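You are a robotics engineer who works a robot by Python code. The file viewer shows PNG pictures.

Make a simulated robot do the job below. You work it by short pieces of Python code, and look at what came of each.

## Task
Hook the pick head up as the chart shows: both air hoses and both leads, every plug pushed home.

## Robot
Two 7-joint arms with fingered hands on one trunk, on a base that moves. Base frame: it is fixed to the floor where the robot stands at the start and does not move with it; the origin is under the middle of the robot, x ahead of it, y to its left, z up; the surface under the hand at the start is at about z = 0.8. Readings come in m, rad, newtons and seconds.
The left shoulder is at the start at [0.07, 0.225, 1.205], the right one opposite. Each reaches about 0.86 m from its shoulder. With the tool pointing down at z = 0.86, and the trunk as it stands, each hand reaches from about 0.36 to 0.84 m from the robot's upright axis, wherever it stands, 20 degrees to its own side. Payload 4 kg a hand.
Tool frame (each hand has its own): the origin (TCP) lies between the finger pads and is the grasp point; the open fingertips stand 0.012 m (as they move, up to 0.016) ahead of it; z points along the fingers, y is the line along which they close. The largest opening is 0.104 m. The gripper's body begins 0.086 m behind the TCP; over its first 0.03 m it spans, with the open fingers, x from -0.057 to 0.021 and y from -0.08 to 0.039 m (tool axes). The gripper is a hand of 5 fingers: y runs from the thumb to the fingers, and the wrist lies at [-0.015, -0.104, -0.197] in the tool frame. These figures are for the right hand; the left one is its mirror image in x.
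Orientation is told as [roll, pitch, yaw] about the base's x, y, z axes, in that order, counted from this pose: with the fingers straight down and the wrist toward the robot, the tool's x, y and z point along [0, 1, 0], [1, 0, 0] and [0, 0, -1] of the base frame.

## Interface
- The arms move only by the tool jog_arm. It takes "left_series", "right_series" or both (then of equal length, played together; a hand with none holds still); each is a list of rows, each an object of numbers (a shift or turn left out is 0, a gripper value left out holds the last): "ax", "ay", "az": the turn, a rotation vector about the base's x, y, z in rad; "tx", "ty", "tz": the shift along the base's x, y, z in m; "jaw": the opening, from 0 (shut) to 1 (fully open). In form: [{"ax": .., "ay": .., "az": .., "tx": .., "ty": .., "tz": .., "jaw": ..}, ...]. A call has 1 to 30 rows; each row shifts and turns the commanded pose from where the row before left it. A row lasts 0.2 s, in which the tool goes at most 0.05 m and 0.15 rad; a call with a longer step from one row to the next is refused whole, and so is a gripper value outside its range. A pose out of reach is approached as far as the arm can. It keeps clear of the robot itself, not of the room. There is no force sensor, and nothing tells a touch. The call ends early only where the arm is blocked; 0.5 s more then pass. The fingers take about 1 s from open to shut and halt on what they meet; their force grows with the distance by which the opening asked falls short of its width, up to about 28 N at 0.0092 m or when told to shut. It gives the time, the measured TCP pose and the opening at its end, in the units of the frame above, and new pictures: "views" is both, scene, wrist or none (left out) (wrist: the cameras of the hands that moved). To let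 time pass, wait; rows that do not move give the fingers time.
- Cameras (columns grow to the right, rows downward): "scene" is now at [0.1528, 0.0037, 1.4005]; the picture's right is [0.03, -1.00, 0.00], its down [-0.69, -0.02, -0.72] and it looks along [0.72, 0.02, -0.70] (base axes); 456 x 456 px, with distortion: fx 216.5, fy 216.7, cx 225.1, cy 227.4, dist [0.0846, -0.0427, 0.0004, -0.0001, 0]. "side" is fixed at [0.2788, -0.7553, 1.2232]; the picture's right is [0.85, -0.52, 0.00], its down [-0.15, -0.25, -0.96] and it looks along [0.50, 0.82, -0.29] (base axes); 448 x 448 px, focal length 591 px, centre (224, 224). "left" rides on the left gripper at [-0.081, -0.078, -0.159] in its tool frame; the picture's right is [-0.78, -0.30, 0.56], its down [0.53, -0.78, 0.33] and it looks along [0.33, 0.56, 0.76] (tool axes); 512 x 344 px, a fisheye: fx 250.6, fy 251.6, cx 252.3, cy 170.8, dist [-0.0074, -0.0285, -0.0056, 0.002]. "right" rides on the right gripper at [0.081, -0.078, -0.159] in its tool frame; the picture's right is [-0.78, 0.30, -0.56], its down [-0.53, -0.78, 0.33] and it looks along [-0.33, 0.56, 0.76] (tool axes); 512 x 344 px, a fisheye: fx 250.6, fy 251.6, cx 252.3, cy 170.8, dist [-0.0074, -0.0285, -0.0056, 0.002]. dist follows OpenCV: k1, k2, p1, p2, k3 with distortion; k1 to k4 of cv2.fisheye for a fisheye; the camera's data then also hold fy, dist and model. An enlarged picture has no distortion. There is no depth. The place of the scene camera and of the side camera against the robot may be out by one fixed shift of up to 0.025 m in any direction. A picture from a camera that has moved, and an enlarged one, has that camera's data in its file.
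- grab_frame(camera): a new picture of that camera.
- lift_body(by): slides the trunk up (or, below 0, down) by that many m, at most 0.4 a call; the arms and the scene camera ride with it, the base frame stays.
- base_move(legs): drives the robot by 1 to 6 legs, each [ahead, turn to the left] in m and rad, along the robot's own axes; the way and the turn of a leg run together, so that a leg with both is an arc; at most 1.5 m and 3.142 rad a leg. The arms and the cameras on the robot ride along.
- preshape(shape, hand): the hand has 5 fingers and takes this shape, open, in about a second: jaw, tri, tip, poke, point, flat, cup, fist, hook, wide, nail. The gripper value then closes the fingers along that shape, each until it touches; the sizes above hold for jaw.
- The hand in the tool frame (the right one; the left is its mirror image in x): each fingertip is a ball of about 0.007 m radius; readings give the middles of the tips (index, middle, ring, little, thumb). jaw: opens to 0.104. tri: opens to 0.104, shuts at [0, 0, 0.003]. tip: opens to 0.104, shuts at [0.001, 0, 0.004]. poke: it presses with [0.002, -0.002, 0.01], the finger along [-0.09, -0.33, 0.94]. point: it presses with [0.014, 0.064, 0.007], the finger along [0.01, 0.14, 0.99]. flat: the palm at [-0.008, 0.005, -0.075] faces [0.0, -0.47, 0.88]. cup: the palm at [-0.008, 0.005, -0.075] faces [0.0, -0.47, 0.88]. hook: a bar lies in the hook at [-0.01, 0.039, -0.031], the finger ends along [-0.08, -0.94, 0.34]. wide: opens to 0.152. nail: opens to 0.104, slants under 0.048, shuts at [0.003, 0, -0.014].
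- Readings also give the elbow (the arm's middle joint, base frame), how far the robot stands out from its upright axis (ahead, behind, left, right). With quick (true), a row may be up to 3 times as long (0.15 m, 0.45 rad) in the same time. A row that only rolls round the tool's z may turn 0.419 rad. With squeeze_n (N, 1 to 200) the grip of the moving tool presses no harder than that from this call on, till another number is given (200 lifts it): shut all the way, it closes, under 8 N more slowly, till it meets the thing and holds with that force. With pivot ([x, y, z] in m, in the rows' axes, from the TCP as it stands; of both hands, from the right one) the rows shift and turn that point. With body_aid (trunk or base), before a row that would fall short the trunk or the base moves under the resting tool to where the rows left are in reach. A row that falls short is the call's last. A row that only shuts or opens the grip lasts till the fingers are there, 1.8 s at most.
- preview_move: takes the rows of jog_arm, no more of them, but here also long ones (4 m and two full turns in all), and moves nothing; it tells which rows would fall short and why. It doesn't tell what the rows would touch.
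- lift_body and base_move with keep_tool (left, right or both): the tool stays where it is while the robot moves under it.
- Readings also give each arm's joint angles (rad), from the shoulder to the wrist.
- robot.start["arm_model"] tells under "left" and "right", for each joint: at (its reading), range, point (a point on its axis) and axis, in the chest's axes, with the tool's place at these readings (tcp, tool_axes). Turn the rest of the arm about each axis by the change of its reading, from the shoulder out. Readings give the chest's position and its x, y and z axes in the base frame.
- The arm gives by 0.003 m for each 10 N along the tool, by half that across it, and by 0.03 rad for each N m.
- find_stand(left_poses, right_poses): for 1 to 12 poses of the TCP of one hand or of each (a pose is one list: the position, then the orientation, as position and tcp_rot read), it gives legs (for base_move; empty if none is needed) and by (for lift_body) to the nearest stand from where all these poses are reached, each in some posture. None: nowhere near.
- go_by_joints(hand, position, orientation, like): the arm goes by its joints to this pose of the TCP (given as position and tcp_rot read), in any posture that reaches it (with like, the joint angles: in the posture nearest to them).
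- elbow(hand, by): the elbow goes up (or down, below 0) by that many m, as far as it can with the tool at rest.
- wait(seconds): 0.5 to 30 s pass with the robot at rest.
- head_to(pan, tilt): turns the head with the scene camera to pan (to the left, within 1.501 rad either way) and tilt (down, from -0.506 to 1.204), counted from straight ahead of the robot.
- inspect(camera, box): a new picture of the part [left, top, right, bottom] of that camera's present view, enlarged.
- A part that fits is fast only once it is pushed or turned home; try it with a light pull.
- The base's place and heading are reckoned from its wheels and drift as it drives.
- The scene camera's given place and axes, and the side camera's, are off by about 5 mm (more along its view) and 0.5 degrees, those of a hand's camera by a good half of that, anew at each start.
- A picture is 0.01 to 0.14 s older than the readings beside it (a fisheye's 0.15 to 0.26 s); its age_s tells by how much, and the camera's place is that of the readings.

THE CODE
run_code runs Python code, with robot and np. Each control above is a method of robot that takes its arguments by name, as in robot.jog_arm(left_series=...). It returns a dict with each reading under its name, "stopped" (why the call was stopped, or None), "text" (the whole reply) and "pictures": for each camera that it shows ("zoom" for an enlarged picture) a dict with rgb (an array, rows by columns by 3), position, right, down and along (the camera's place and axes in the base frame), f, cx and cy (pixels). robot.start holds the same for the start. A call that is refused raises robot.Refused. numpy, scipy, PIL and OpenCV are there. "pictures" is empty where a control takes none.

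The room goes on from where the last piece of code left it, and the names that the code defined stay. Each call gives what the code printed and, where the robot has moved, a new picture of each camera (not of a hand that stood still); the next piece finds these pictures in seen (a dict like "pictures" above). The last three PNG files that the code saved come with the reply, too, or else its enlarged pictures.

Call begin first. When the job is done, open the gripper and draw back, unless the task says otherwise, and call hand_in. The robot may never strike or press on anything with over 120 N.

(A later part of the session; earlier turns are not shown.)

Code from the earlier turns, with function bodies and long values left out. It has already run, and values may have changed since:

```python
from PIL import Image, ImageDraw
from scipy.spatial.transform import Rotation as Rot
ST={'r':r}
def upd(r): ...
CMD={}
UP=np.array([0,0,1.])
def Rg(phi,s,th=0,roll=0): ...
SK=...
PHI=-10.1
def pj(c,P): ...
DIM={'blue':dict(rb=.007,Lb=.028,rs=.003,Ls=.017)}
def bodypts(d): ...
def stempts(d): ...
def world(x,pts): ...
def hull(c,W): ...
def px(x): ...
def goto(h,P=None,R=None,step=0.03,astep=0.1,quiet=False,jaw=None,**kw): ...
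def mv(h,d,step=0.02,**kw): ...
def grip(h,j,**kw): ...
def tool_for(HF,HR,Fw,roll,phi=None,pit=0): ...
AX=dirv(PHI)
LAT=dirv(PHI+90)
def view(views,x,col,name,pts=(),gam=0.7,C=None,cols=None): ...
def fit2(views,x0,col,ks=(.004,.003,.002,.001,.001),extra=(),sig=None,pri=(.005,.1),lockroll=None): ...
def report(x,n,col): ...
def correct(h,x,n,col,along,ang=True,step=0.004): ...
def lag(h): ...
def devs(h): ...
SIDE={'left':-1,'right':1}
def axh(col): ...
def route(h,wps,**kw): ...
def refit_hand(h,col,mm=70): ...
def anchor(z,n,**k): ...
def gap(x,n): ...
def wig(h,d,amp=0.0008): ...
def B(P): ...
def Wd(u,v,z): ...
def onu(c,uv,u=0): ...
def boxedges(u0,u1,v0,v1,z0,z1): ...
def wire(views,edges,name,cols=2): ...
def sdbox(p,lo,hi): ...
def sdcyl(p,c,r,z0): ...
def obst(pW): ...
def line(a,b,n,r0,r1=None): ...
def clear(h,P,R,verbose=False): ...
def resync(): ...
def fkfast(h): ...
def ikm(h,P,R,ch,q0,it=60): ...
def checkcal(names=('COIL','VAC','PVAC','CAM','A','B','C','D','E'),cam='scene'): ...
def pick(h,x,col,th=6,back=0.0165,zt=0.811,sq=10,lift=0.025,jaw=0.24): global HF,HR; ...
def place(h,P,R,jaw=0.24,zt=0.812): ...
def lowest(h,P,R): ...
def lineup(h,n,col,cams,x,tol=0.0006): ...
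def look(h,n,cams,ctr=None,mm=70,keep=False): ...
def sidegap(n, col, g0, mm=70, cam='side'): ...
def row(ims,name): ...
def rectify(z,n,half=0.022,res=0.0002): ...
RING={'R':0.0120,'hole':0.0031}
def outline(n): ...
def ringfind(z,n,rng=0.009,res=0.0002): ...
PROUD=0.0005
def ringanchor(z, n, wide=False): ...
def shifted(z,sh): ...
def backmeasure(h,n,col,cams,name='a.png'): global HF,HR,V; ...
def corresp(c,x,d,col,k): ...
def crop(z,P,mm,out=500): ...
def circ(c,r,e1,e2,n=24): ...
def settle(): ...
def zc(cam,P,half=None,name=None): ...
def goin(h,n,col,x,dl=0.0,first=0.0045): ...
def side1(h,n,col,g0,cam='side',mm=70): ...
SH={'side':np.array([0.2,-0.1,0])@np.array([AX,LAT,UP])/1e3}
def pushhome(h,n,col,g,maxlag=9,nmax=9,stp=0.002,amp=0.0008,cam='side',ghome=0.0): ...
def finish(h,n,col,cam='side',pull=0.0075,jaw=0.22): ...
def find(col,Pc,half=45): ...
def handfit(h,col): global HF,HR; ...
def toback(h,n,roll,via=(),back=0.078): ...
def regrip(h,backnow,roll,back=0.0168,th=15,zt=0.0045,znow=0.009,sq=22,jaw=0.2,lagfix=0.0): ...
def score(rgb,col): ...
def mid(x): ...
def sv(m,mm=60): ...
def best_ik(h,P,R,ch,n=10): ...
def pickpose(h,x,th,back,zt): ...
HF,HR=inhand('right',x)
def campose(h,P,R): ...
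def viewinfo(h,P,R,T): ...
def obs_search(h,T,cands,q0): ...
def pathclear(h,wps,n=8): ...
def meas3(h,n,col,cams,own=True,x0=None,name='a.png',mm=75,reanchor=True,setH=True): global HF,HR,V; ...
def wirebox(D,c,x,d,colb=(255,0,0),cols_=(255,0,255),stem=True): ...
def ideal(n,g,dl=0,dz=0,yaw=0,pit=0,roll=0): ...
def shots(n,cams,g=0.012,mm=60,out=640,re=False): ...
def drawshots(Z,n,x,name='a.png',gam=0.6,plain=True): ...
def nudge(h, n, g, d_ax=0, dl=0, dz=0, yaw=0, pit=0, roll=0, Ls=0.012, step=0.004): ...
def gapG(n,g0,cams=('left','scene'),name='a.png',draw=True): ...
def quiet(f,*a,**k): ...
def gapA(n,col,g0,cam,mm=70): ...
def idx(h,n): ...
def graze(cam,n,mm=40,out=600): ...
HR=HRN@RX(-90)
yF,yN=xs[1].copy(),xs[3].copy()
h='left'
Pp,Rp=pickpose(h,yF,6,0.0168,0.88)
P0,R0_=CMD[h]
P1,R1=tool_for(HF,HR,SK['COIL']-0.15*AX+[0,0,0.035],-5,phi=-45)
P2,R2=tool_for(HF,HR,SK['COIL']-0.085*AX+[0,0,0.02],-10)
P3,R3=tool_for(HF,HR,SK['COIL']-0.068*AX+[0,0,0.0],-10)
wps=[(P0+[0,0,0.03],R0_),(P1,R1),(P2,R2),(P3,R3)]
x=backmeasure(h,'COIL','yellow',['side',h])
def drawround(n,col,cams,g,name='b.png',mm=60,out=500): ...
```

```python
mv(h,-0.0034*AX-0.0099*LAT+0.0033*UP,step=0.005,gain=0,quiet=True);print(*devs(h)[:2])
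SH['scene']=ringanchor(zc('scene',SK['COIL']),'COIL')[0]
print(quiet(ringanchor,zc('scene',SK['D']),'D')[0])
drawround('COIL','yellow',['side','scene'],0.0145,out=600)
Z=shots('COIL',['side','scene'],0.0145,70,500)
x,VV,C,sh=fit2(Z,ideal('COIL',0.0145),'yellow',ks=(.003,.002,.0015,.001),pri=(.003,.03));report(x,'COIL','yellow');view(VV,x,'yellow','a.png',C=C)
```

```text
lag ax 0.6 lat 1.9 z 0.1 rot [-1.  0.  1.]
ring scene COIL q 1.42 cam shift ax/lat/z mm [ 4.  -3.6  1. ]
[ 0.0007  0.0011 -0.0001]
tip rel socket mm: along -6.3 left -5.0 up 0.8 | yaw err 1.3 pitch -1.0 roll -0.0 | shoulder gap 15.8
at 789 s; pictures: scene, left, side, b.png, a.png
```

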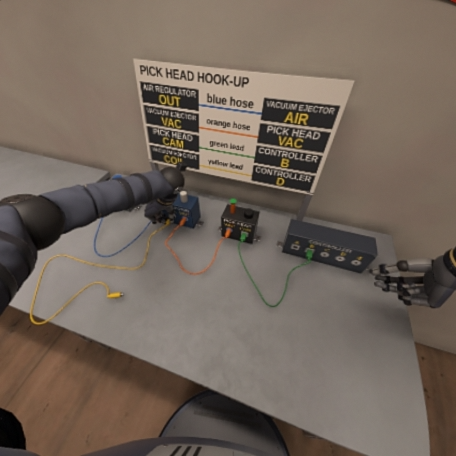

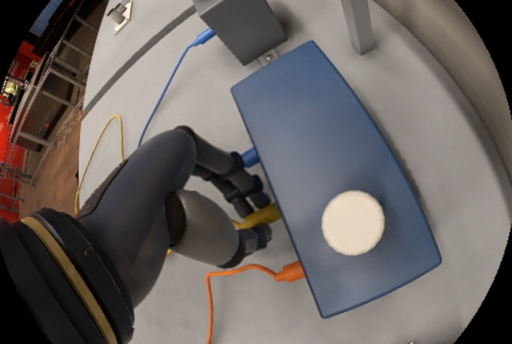

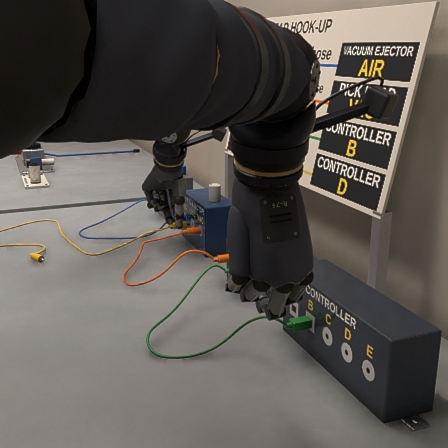

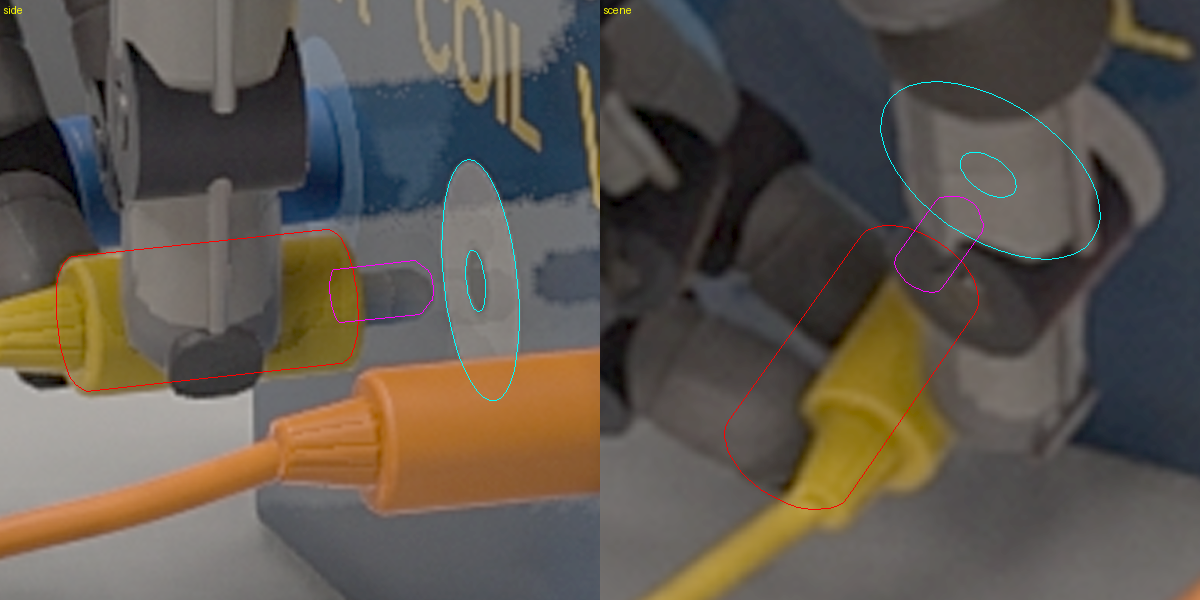

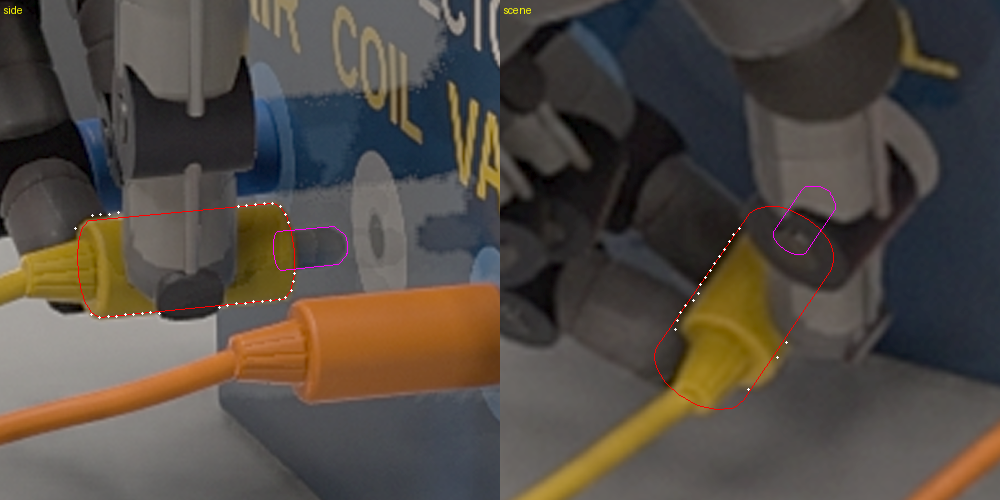

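```python
mv(h,-0.057*AX,step=0.012,gain=0,quiet=True);print(*devs(h)[:2])
HF=np.array([-0.0173,0.0017,0.0096])
x=backmeasure(h,'COIL','yellow',['side',h]);x_a=x.copy()
print(*devs(h)[:2])
SH['scene']=ringanchor(zc('scene',SK['COIL']),'COIL')[0]
drawround('COIL','yellow',['side','scene'],gap(x,'COIL'),out=600,mm=90)
```

```text
lag ax -0.3 lat -0.1 z 1.0 rot [-1.  0.  1.]
ring side COIL q 2.17 cam shift ax/lat/z mm [ 0.3 -0.1  0. ]
ring left COIL q 2.30 cam shift ax/lat/z mm [0.1 4.1 1. ]
tip rel socket mm: along -62.2 left 0.0 up -1.7 | yaw err 0.0 pitch -2.4 roll -10.0 | shoulder gap 71.6
HF [-0.0177  0.0018  0.0109] w 0.0099 n [37, 41] shifts [[0.01, 0.01], [-0.02, -0.0]]
lag ax -0.2 lat -0.2 z 1.1 rot [-1.  0.  1.]
ring scene COIL q 2.71 cam shift ax/lat/z mm [-0.7  1.3  0.2]
at 791 s; pictures: scene, left, side, a.png, b.png
```

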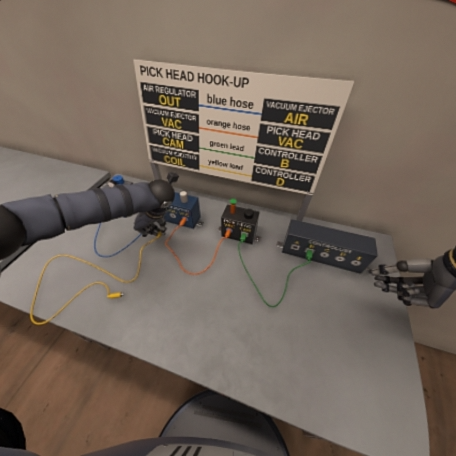

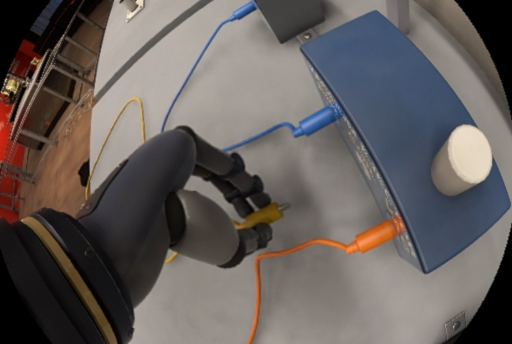

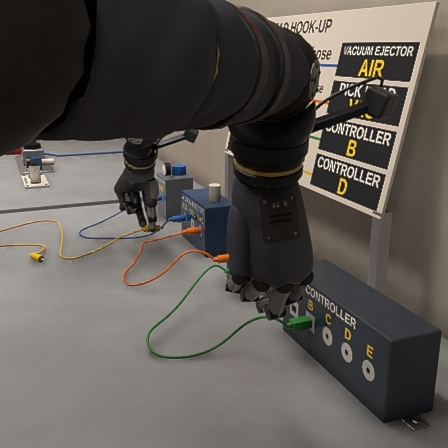

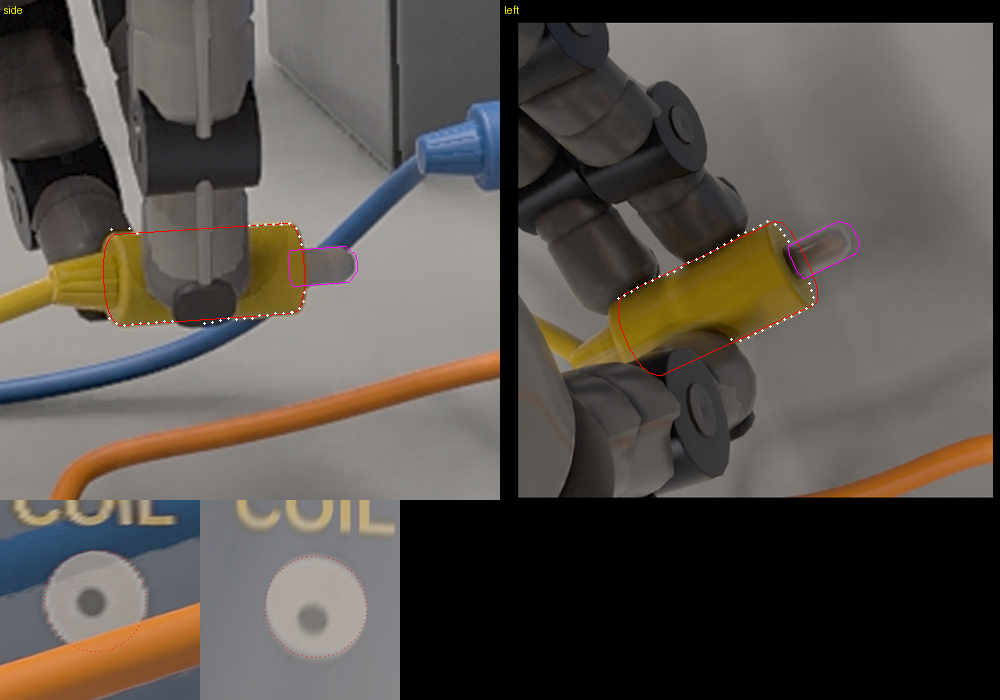

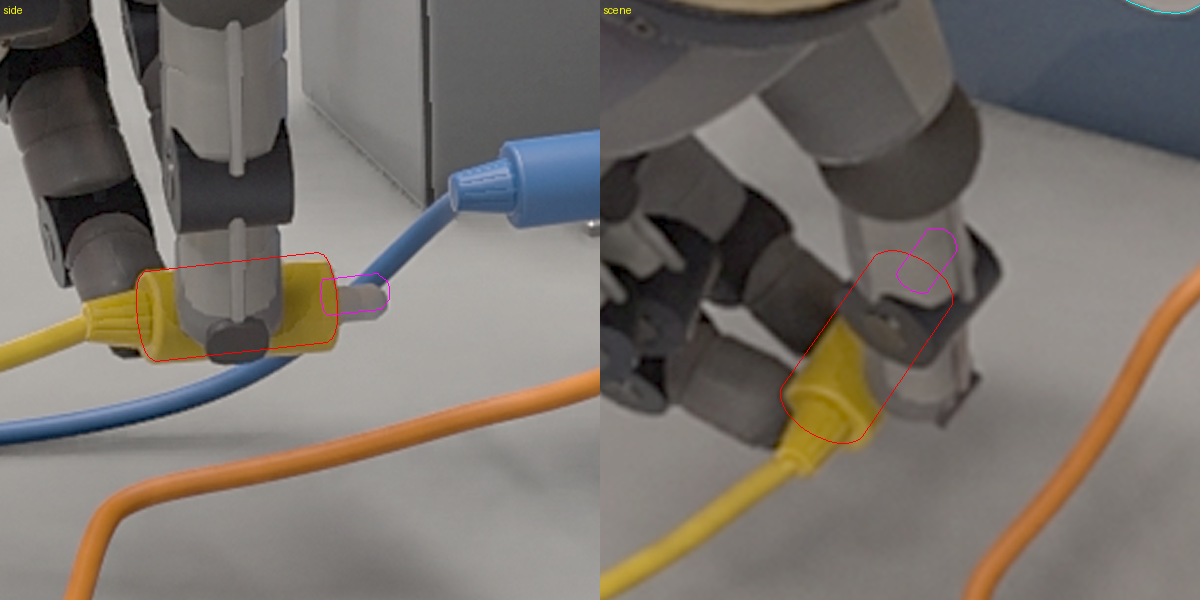

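```python
correct(h,x,'COIL','yellow',-0.004,step=0.012);mv(h,0.0005*LAT,gain=0,quiet=True);print(*devs(h)[:2],ST['r']['left_grip_width'])
drawround('COIL','yellow',['side','scene'],0.0135,out=600)
```

```text
lag ax -0.2 lat -0.6 z 0.0 rot [ 1. -1.  2.] 0.0099
at 794 s; pictures: scene, left, side, b.png
```

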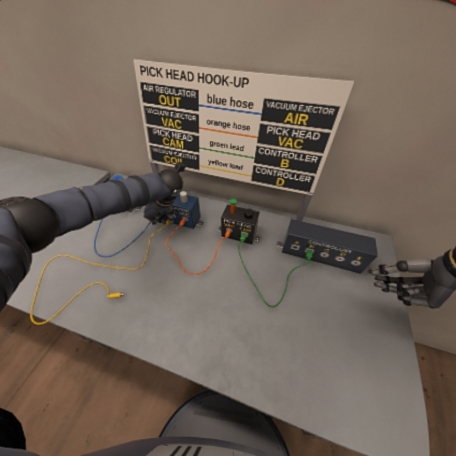

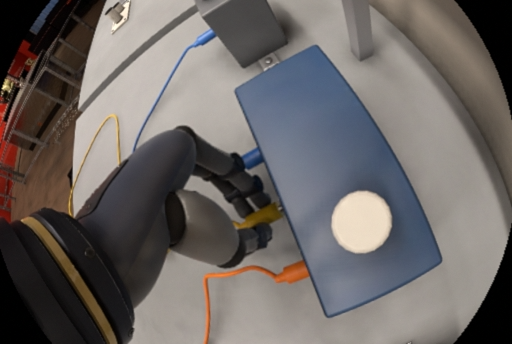

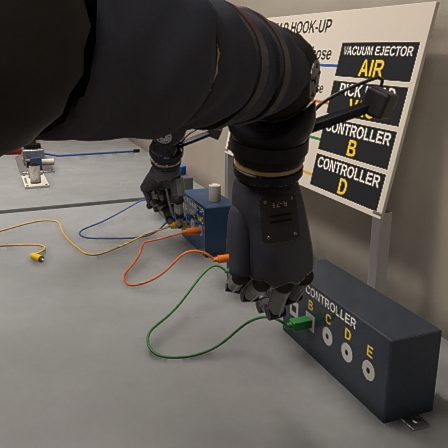

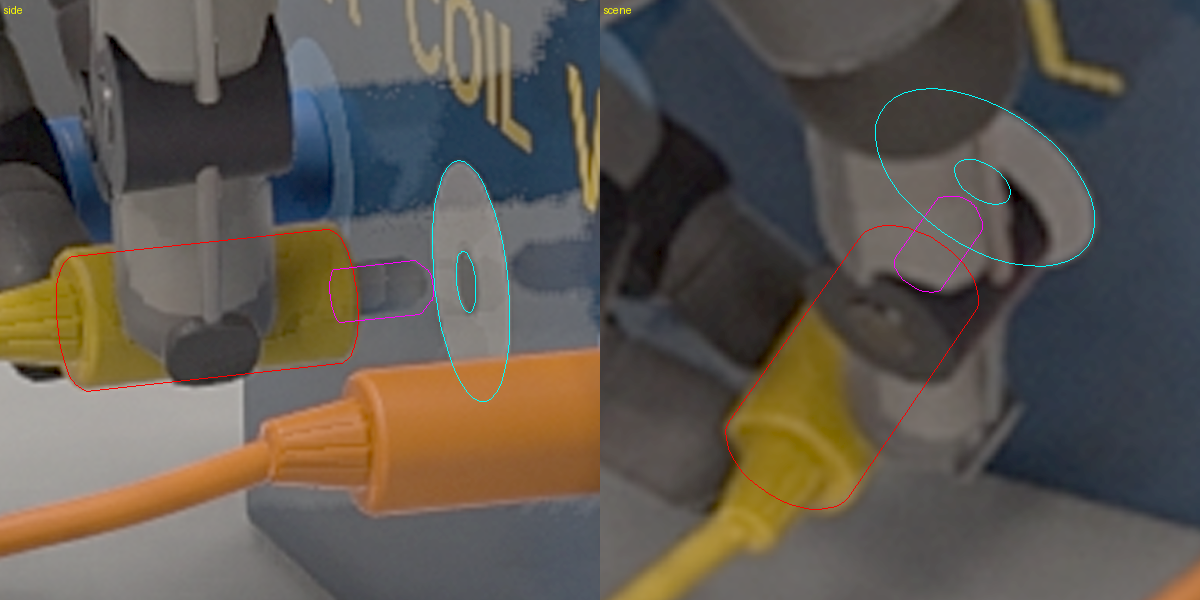

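```python
mv(h,0.004*AX-0.0003*UP,step=0.002,gain=0,quiet=True)
wig(h,0.0035,0.0005);print(*devs(h)[:2],ST['r']['left_grip_width'])
x,im=side1(h,'COIL','yellow',[0.0065,0.009]);g=gap(x,'COIL')
drawround('COIL','yellow',['side','scene'],g,out=600)
```

```text
lag ax -0.0 lat 0.1 z -0.3 rot [ 1. -1.  4.] 0.0082
  gap 7.3 shoulder up -0.2 pitch 1.8 (n=39)
at 796 s; pictures: scene, left, side, b.png
```

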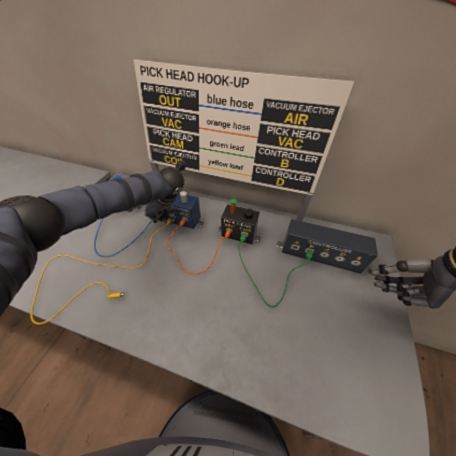

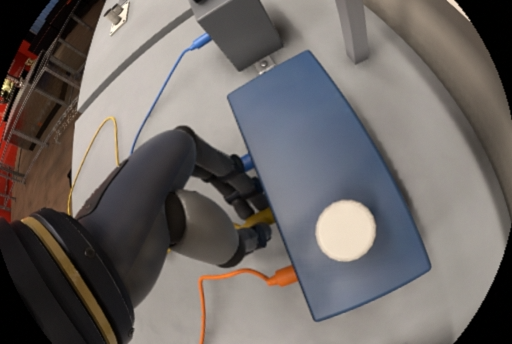

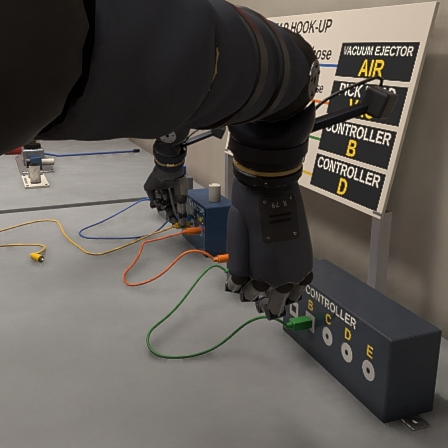

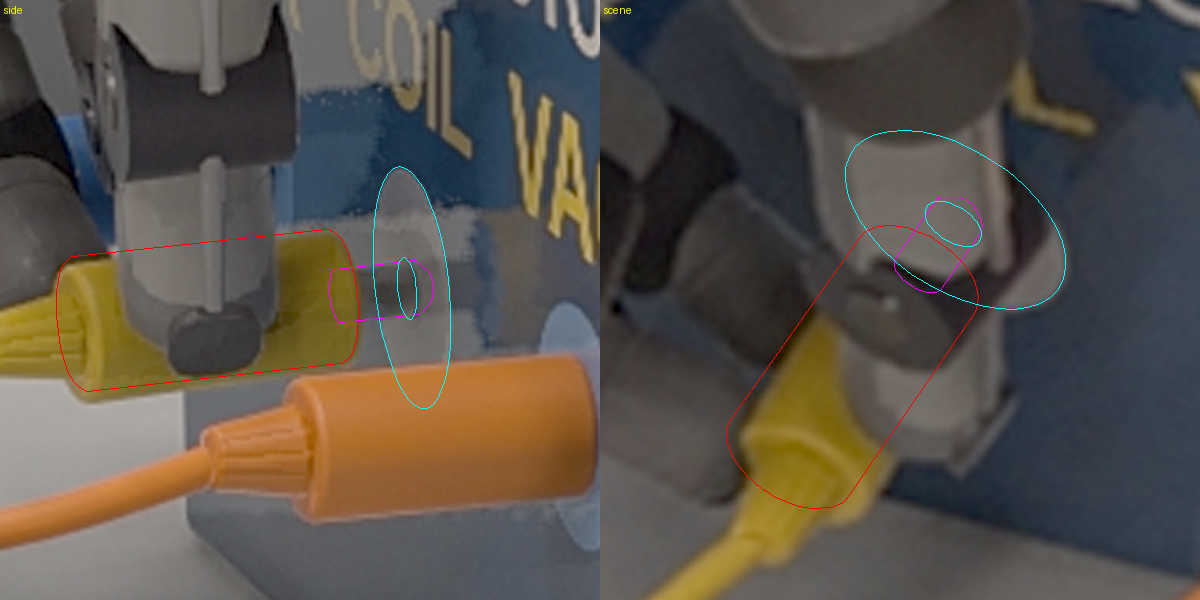

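```python
mv(h,0.003*AX+0.0006*UP+0.0004*LAT,step=0.0016,gain=0,quiet=True);print(*devs(h)[:2],ST['r']['left_grip_width'])
x,im=side1(h,'COIL','yellow',[0.004,0.007]);g=gap(x,'COIL')
drawround('COIL','yellow',['side','scene'],g,out=600)
```

```text
lag ax 2.3 lat -0.2 z -0.9 rot [ 1. -1.  2.] 0.0081
  gap 6.3 shoulder up -0.3 pitch 1.8 (n=40)
at 798 s; pictures: scene, side, b.png
```

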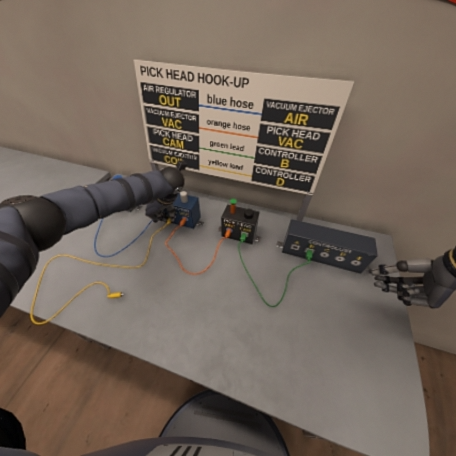

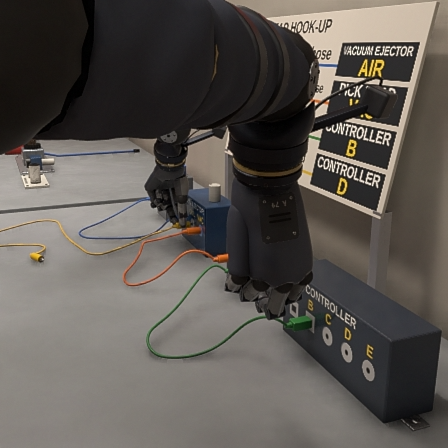

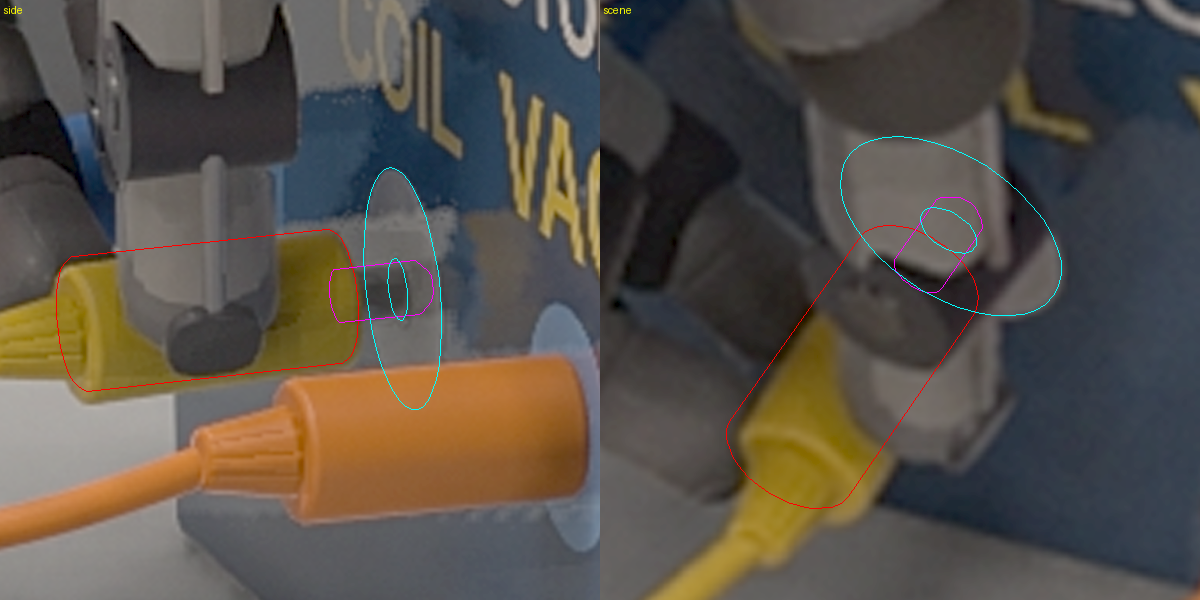

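```python
mv(h,0.0013*LAT,gain=0,quiet=True)
for i in range(2):
    wig(h,0.0015,0.0006);print(*devs(h)[:2],ST['r']['left_grip_width'],end=' ')
    x,im=side1(h,'COIL','yellow',[g,max(0,g-0.002),max(0,g-0.005)]);g=gap(x,'COIL')
    if lag(h)>4 or ST['r']['left_grip_width']<0.0065: break
drawround('COIL','yellow',['side','scene'],g,out=600)
```

```text
lag ax 2.3 lat 0.0 z -0.6 rot [1. 1. 2.] 0.0082   gap 6.0 shoulder up -0.1 pitch 1.3 (n=40)
lag ax 2.8 lat 0.9 z -0.6 rot [-0.  2.  2.] 0.0082   gap 5.3 shoulder up -0.2 pitch 1.8 (n=41)
at 802 s; pictures: scene, side, b.png
```

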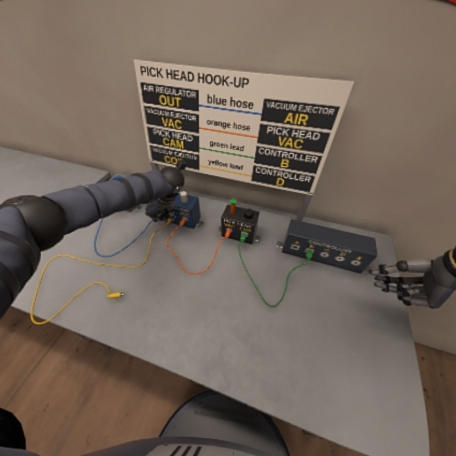

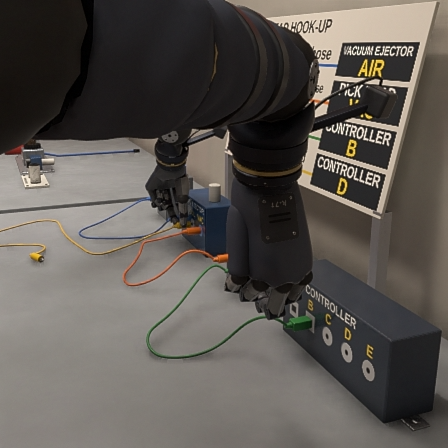

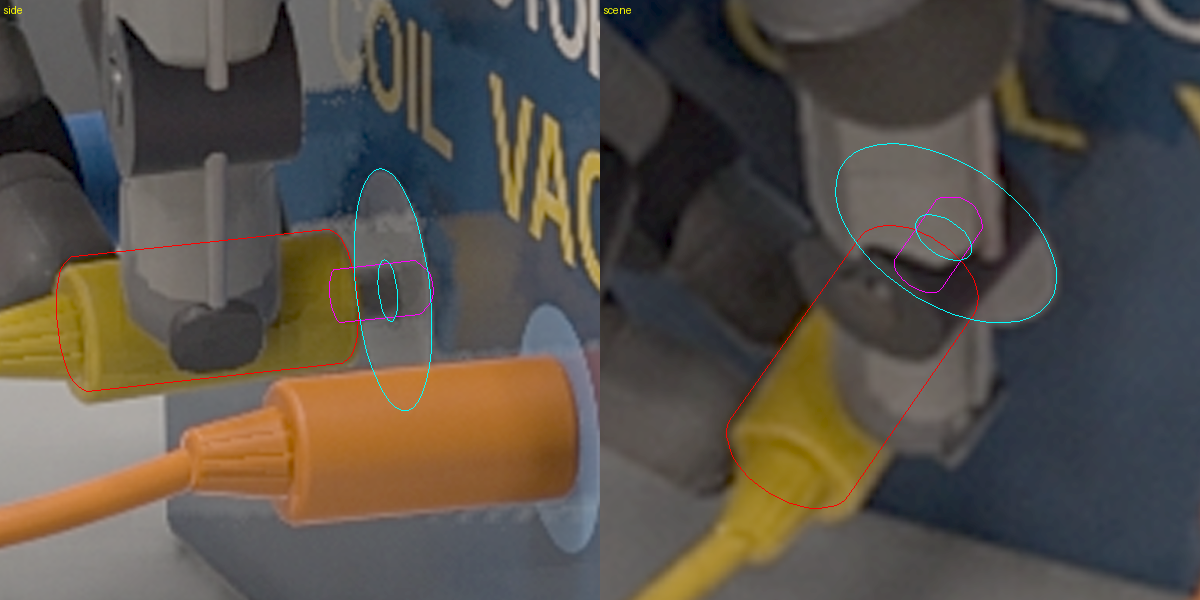

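```python
mv(h,0.0005*LAT,gain=0,quiet=True)
for i in range(3):
    wig(h,0.0015,0.0006);print(*devs(h)[:2],ST['r']['left_grip_width'],idx(h,'COIL'),end=' ')
    x,im=side1(h,'COIL','yellow',[g,max(0,g-0.002),max(0,g-0.005)]);g=gap(x,'COIL')
    if lag(h)>5 or ST['r']['left_grip_width']<0.0068 or g<0.0005: break
drawround('COIL','yellow',['side','scene'],g,out=600)
```

```text
lag ax 3.0 lat 0.0 z -1.1 rot [2. 2. 1.] 0.0081 -10.7   gap 4.7 shoulder up -1.0 pitch 6.4 (n=39)
lag ax -1.8 lat 0.2 z -4.2 rot [-1. -1.  2.] 0.0056 -6.5   gap 4.7 shoulder up -1.0 pitch 8.5 (n=42)
at 806 s; pictures: scene, left, side, b.png
```

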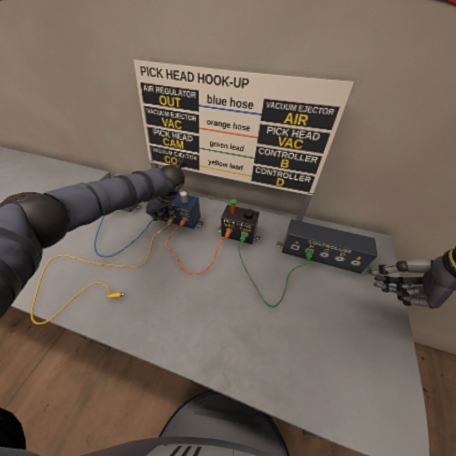

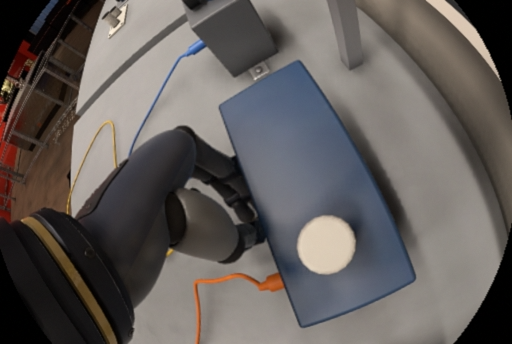

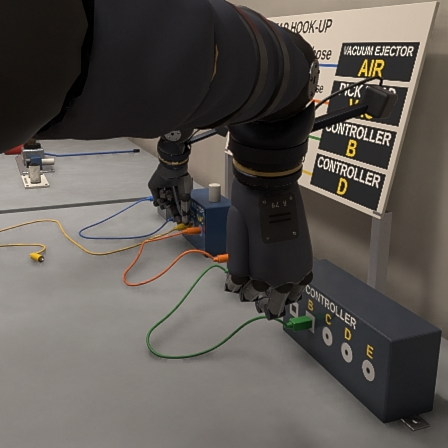

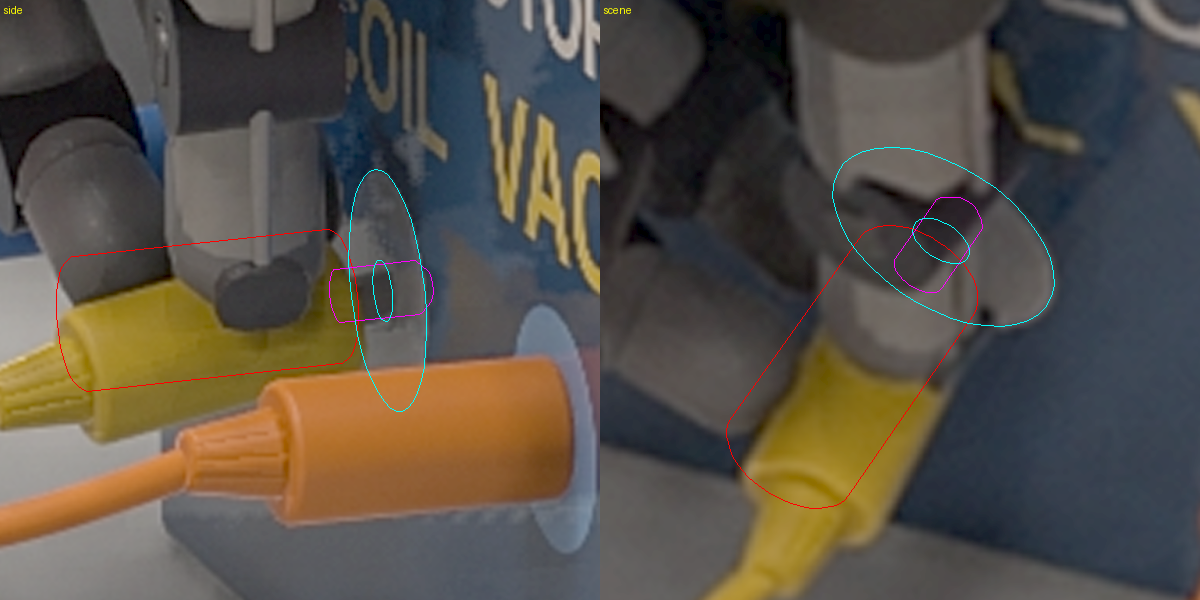

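```python
upd(robot.jog_arm(left_series=[{'jaw':0.2},{}]))
mv(h,-0.004*AX,gain=0,quiet=True)
ctr=SK['COIL']-0.014*AX;z=crop(shifted(zc('side',ctr),SH['side']),ctr,70)
Z=shots('COIL',['side','scene'],0.005,70,500)
x,VV,C,sh=fit2(Z,ideal('COIL',0.0047,dz=-0.001,pit=8),'yellow',ks=(.003,.002,.0015,.001),pri=(.002,.08));report(x,'COIL','yellow');view(VV,x,'yellow','a.png',C=C);print(px(x),*devs(h)[:2])
```

```text
tip rel socket mm: along 4.7 left 0.7 up 0.4 | yaw err 0.4 pitch 7.7 roll 0.0 | shoulder gap 4.7
F [0.8499 0.2866 0.8463] yaw -9.7 pitch 7.7 roll 0.0 lag ax 0.2 lat -0.3 z -0.4 rot [-0.  1.  2.]
at 809 s; pictures: scene, left, side, a.png
```

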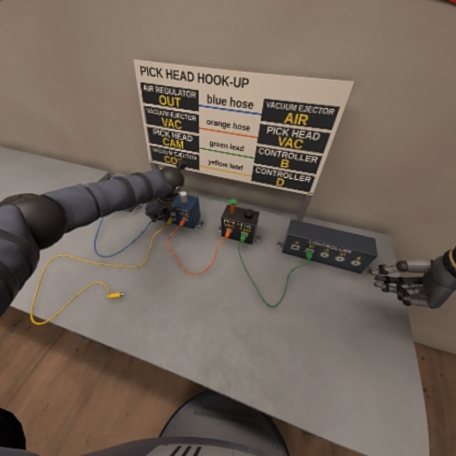

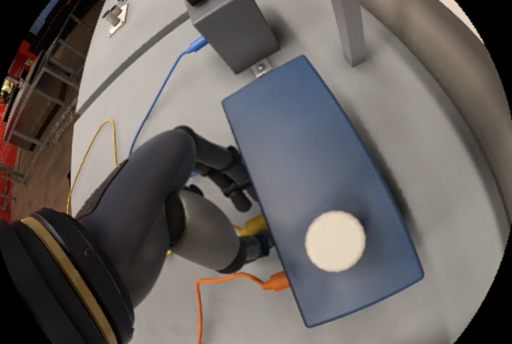

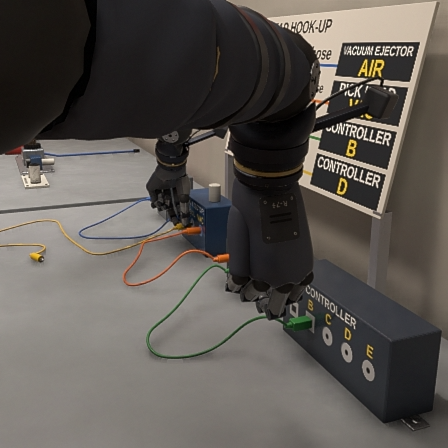

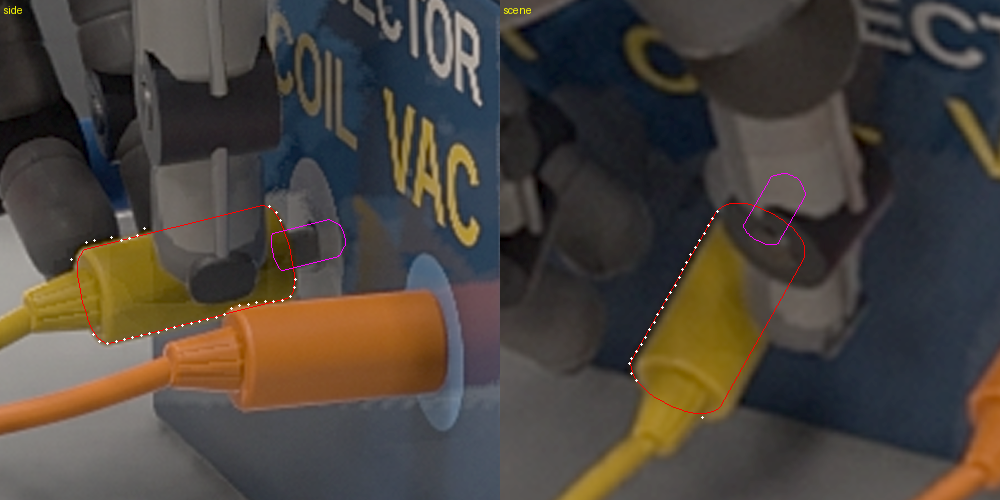

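```python
def regrip2(h,n,g,droop,roll,hy,back=0.0175,th=18,zt=0.0045,sq=22):
    d=AX*np.cos(np.radians(droop))+UP*np.sin(np.radians(droop))
    piv=SK[n]+0.002*AX;G=piv-(g+0.002+back)*d
    R1=Rg(PHI,SIDE[h],th,roll);P1=G-R1@np.array([0,hy,zt])
    print('move',((P1-CMD[h][0])*1000).round(1));clear(h,P1,R1,True)
    goto(h,P1,R1,step=0.003,astep=0.04,gain=0,quiet=True);print(*devs(h)[:2])
    grip(h,0.0,squeeze_n=10);print(*devs(h)[:2])
    Q=Rot.from_rotvec(np.radians(droop*0.85)*LAT).as_matrix()
    goto(h,piv+Q@(P1-piv),Q@R1,step=0.001,astep=0.03,gain=0,quiet=True)
    grip(h,0.0,squeeze_n=sq);print(*devs(h)[:2])
regrip2(h,'COIL',0.0047,7.7,-10,0.0017)
x,im=side1(h,'COIL','yellow',[0.0047]);g=gap(x,'COIL')
drawround('COIL','yellow',['side','scene'],g,out=600)
```

```text
move [-3.9 -1.9 -7.9]
{'ej': (0.004, 22), 'white': (0.041, 13)}
lag ax -0.2 lat 1.2 z -1.6 rot [-2. -2.  1.]
width 0.0109 [[-0.0085, 0.0094, 0.0035], [0.0088, 0.0106, 0.003]] [0.0, -0.0145, 0.0019]
lag ax -0.2 lat 1.0 z -1.2 rot [-2. -2.  3.]
width 0.0074 [[-0.0089, 0.0087, 0.0043], [0.0102, 0.0092, 0.0039]] [-0.0005, -0.0127, 0.0032]
lag ax 0.1 lat 0.3 z -0.5 rot [-5. -4.  8.]
  gap 5.1 shoulder up 0.2 pitch -0.4 (n=27)
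at 814 s; pictures: scene, left, side, b.png
```

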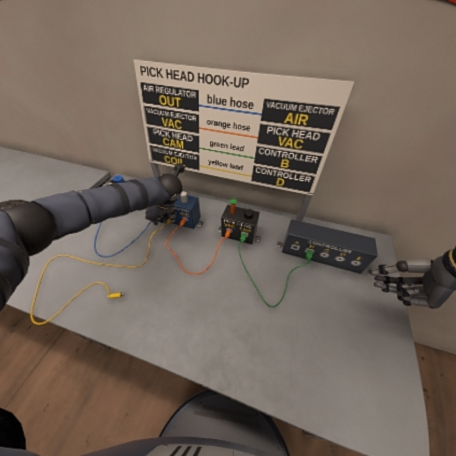

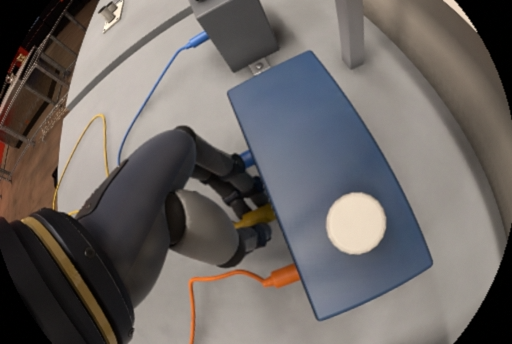

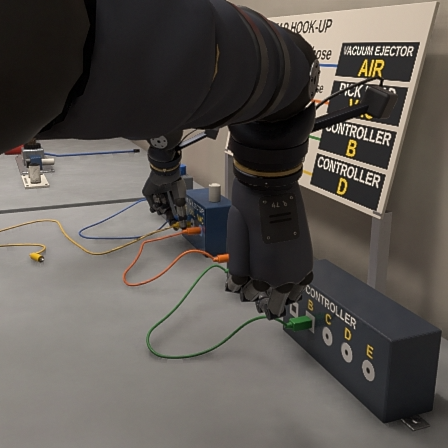

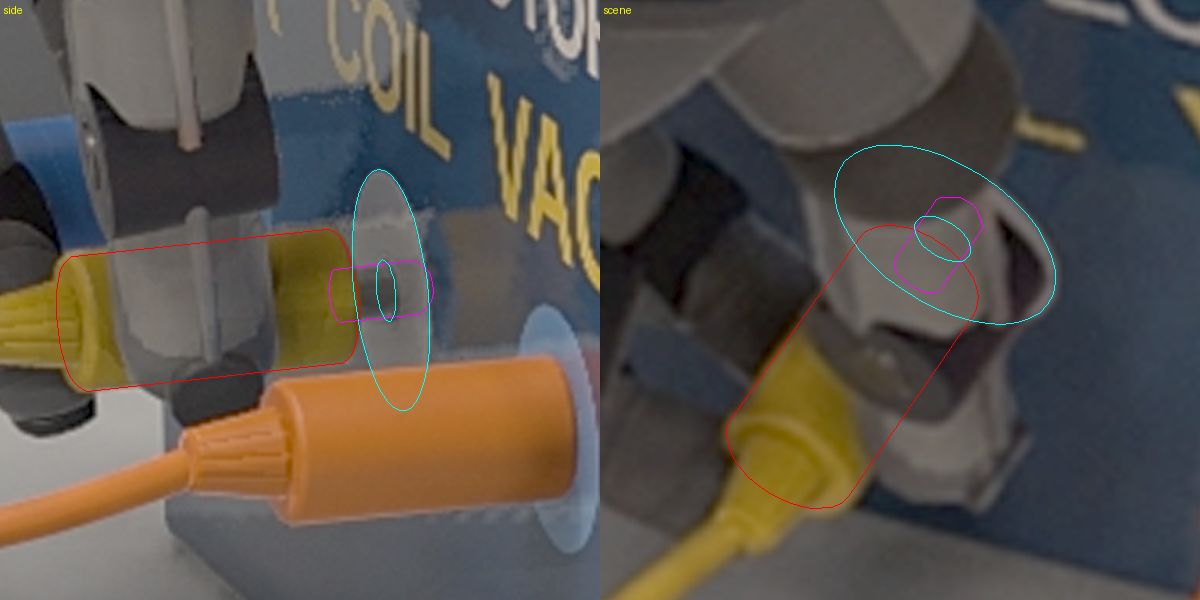

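```python
for i in range(7):
    wig(h,0.002,0.0007);print(*devs(h)[:2],ST['r']['left_grip_width'],idx(h,'COIL'),end=' ')
    x,im=side1(h,'COIL','yellow',[g,max(0,g-0.002),max(0,g-0.005)]);g=gap(x,'COIL')
    if lag(h)>7.5 or g<-0.0002: break
drawround('COIL','yellow',['side','scene'],g,out=600)
```

```text
lag ax 1.1 lat -2.1 z 1.2 rot [-3. -2.  9.] 0.0067 -12.4   gap 5.2 shoulder up 0.3 pitch 0.3 (n=27)
lag ax 4.2 lat -4.5 z -0.5 rot [ 0.  4. 11.] 0.0008 -9.8   gap 5.5 shoulder up 0.8 pitch -3.1 (n=27)
lag ax 6.2 lat -3.5 z 0.3 rot [ 0.  4. 13.] 0.0007 -11.3   gap 5.6 shoulder up 0.9 pitch -4.5 (n=28)
lag ax 6.0 lat -3.9 z -1.5 rot [ 1.  4. 11.] 0.0012 -9.1   gap 5.6 shoulder up 0.8 pitch -3.8 (n=29)
lag ax 7.5 lat -3.8 z -1.4 rot [4. 9. 9.] 0.0012 -8.6   gap 5.6 shoulder up 0.8 pitch -3.6 (n=29)
lag ax 4.0 lat -0.9 z 0.8 rot [-2.  4.  5.] 0.0032 -13.8   gap 4.9 shoulder up 1.4 pitch -7.1 (n=25)
lag ax 8.3 lat -3.5 z 4.8 rot [ 5. 16. 11.] 0.0014 -5.8   gap 5.0 shoulder up 2.4 pitch -0.5 (n=17)
at 828 s; pictures: scene, left, side, b.png
```

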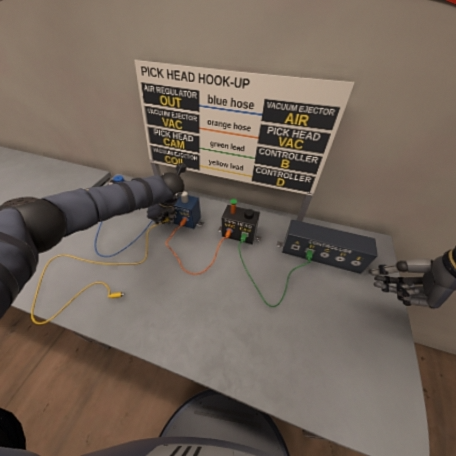

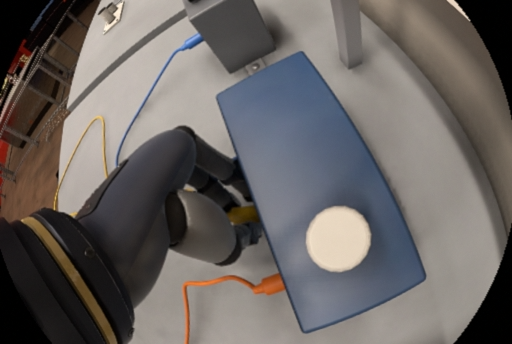

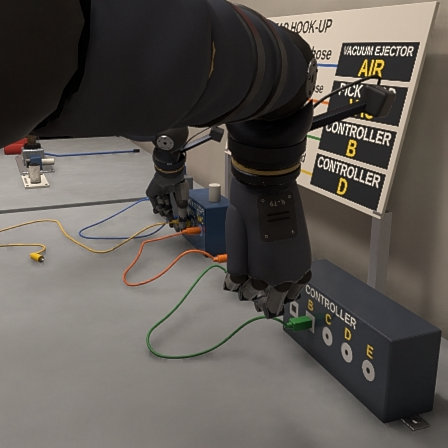

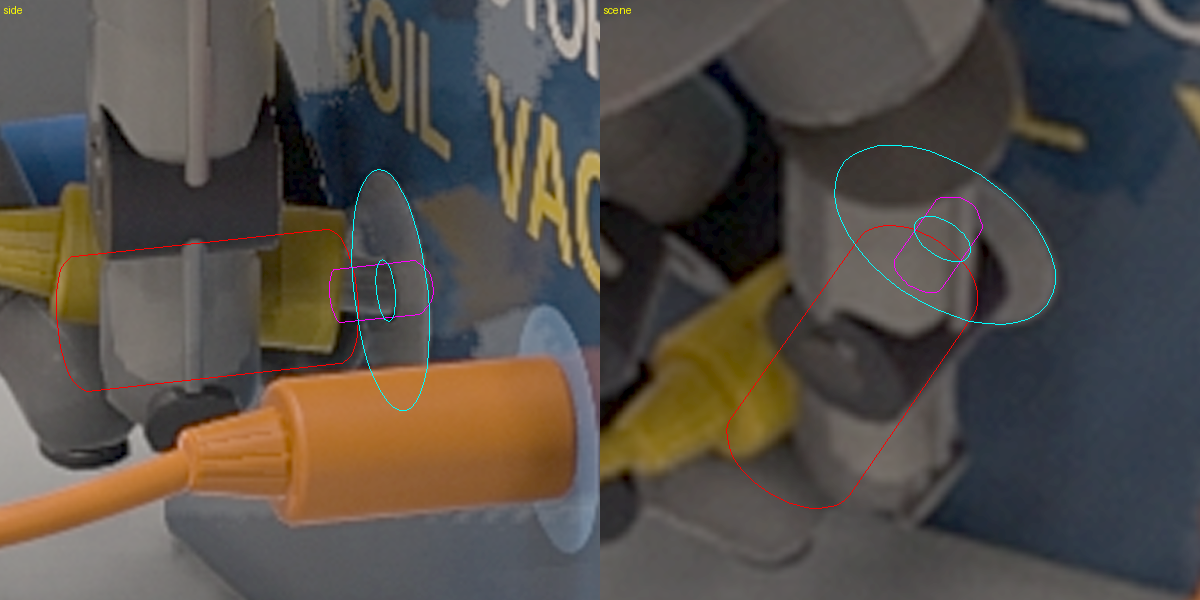

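```python
print(ST['r']['left_fingertips'],ST['r']['left_grip_width'],*devs(h))
ims=[]
for cam in['left','side','scene']:
    P=SK['COIL']-0.025*AX;z=zc(cam,P);c=crop(z,P,90,500);ims.append(Image.fromarray(c['rgb']).point(lambda v:255*(v/255)**0.6))
row(ims,'b.png')
Z=shots('COIL',['side','scene'],0.005,70,500)
x,VV,C,sh=fit2(Z,ideal('COIL',0.0065,dl=0.002,dz=0.0015,pit=-6,yaw=-15),'yellow',ks=(.004,.003,.002,.0015,.001),pri=(.003,.15));report(x,'COIL','yellow');view(VV,x,'yellow','a.png',C=C)
```

```text
[[-0.0113, 0.0063, 0.0053], [0.0126, 0.0028, 0.0025], [0.0264, -0.0051, -0.0666], [0.0373, -0.0061, -0.0705], [0.0058, -0.0077, 0.001]] 0.0018 lag ax 7.8 lat -2.1 z 4.4 rot [ 0. 13. 13.] chest [0.1718, -0.0005, 1.2665]
tip rel socket mm: along 4.8 left 1.1 up -0.2 | yaw err -12.5 pitch -7.7 roll -0.0 | shoulder gap 4.4
at 828 s; pictures: b.png, a.png
```

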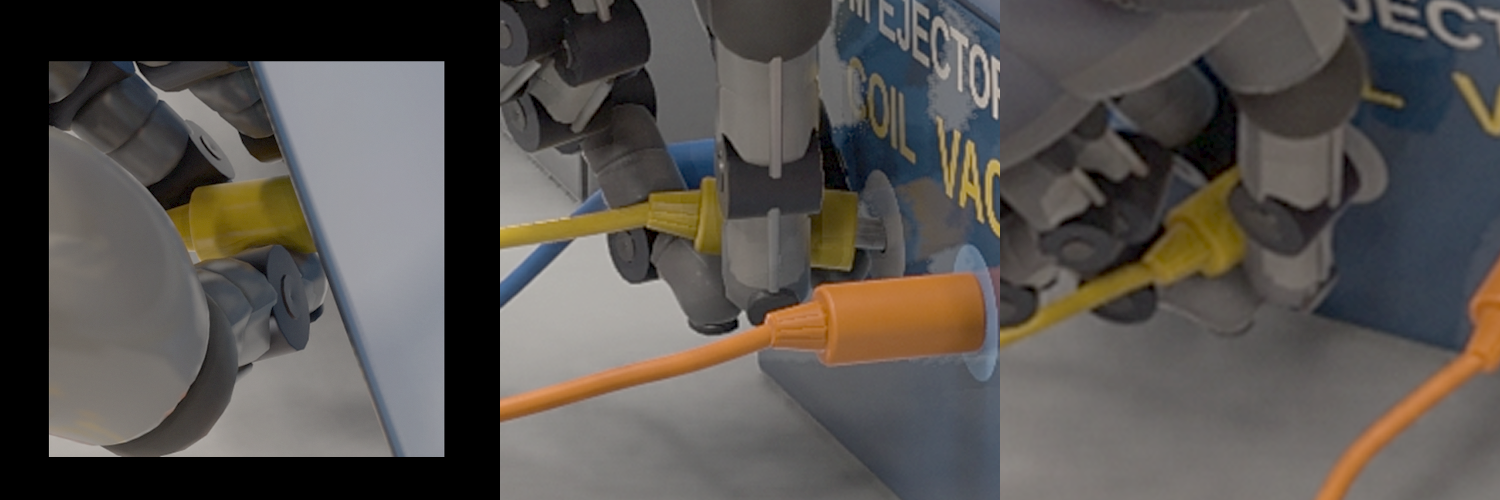

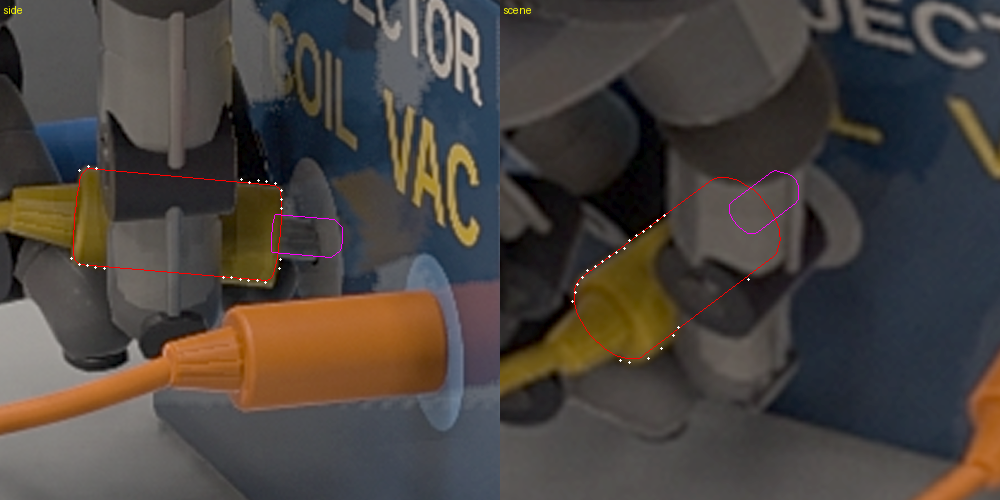

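```python
mv(h,-0.006*AX+0.0015*LAT-0.004*UP,step=0.003,gain=0,quiet=True);print(*devs(h)[:2])
grip(h,0.07,squeeze_n=6);print(*devs(h)[:2])
mv(h,-0.002*LAT-0.001*UP,step=0.001,gain=0,quiet=True);print(*devs(h)[:2])
Z=shots('COIL',['side','scene'],0.005,70,500)
x,VV,C,sh=fit2(Z,ideal('COIL',0.005,dl=0.001,dz=0.0005,pit=-2,yaw=-6),'yellow',ks=(.004,.003,.002,.0015,.001),pri=(.003,.15));report(x,'COIL','yellow');view(VV,x,'yellow','a.png',C=C)
```

```text
lag ax 2.1 lat -1.0 z 0.4 rot [1. 6. 7.]
width 0.0084 [[-0.0092, 0.0116, 0.0044], [0.0088, 0.0107, 0.0041]] [0.0, -0.0135, 0.003]
lag ax -0.5 lat 0.2 z -1.1 rot [-4. -0.  2.]
lag ax -0.6 lat 0.3 z -0.2 rot [-1.  0.  2.]
tip rel socket mm: along 1.8 left 3.0 up -0.8 | yaw err 0.1 pitch -6.4 roll -0.0 | shoulder gap 7.6
at 832 s; pictures: scene, left, side, a.png
```

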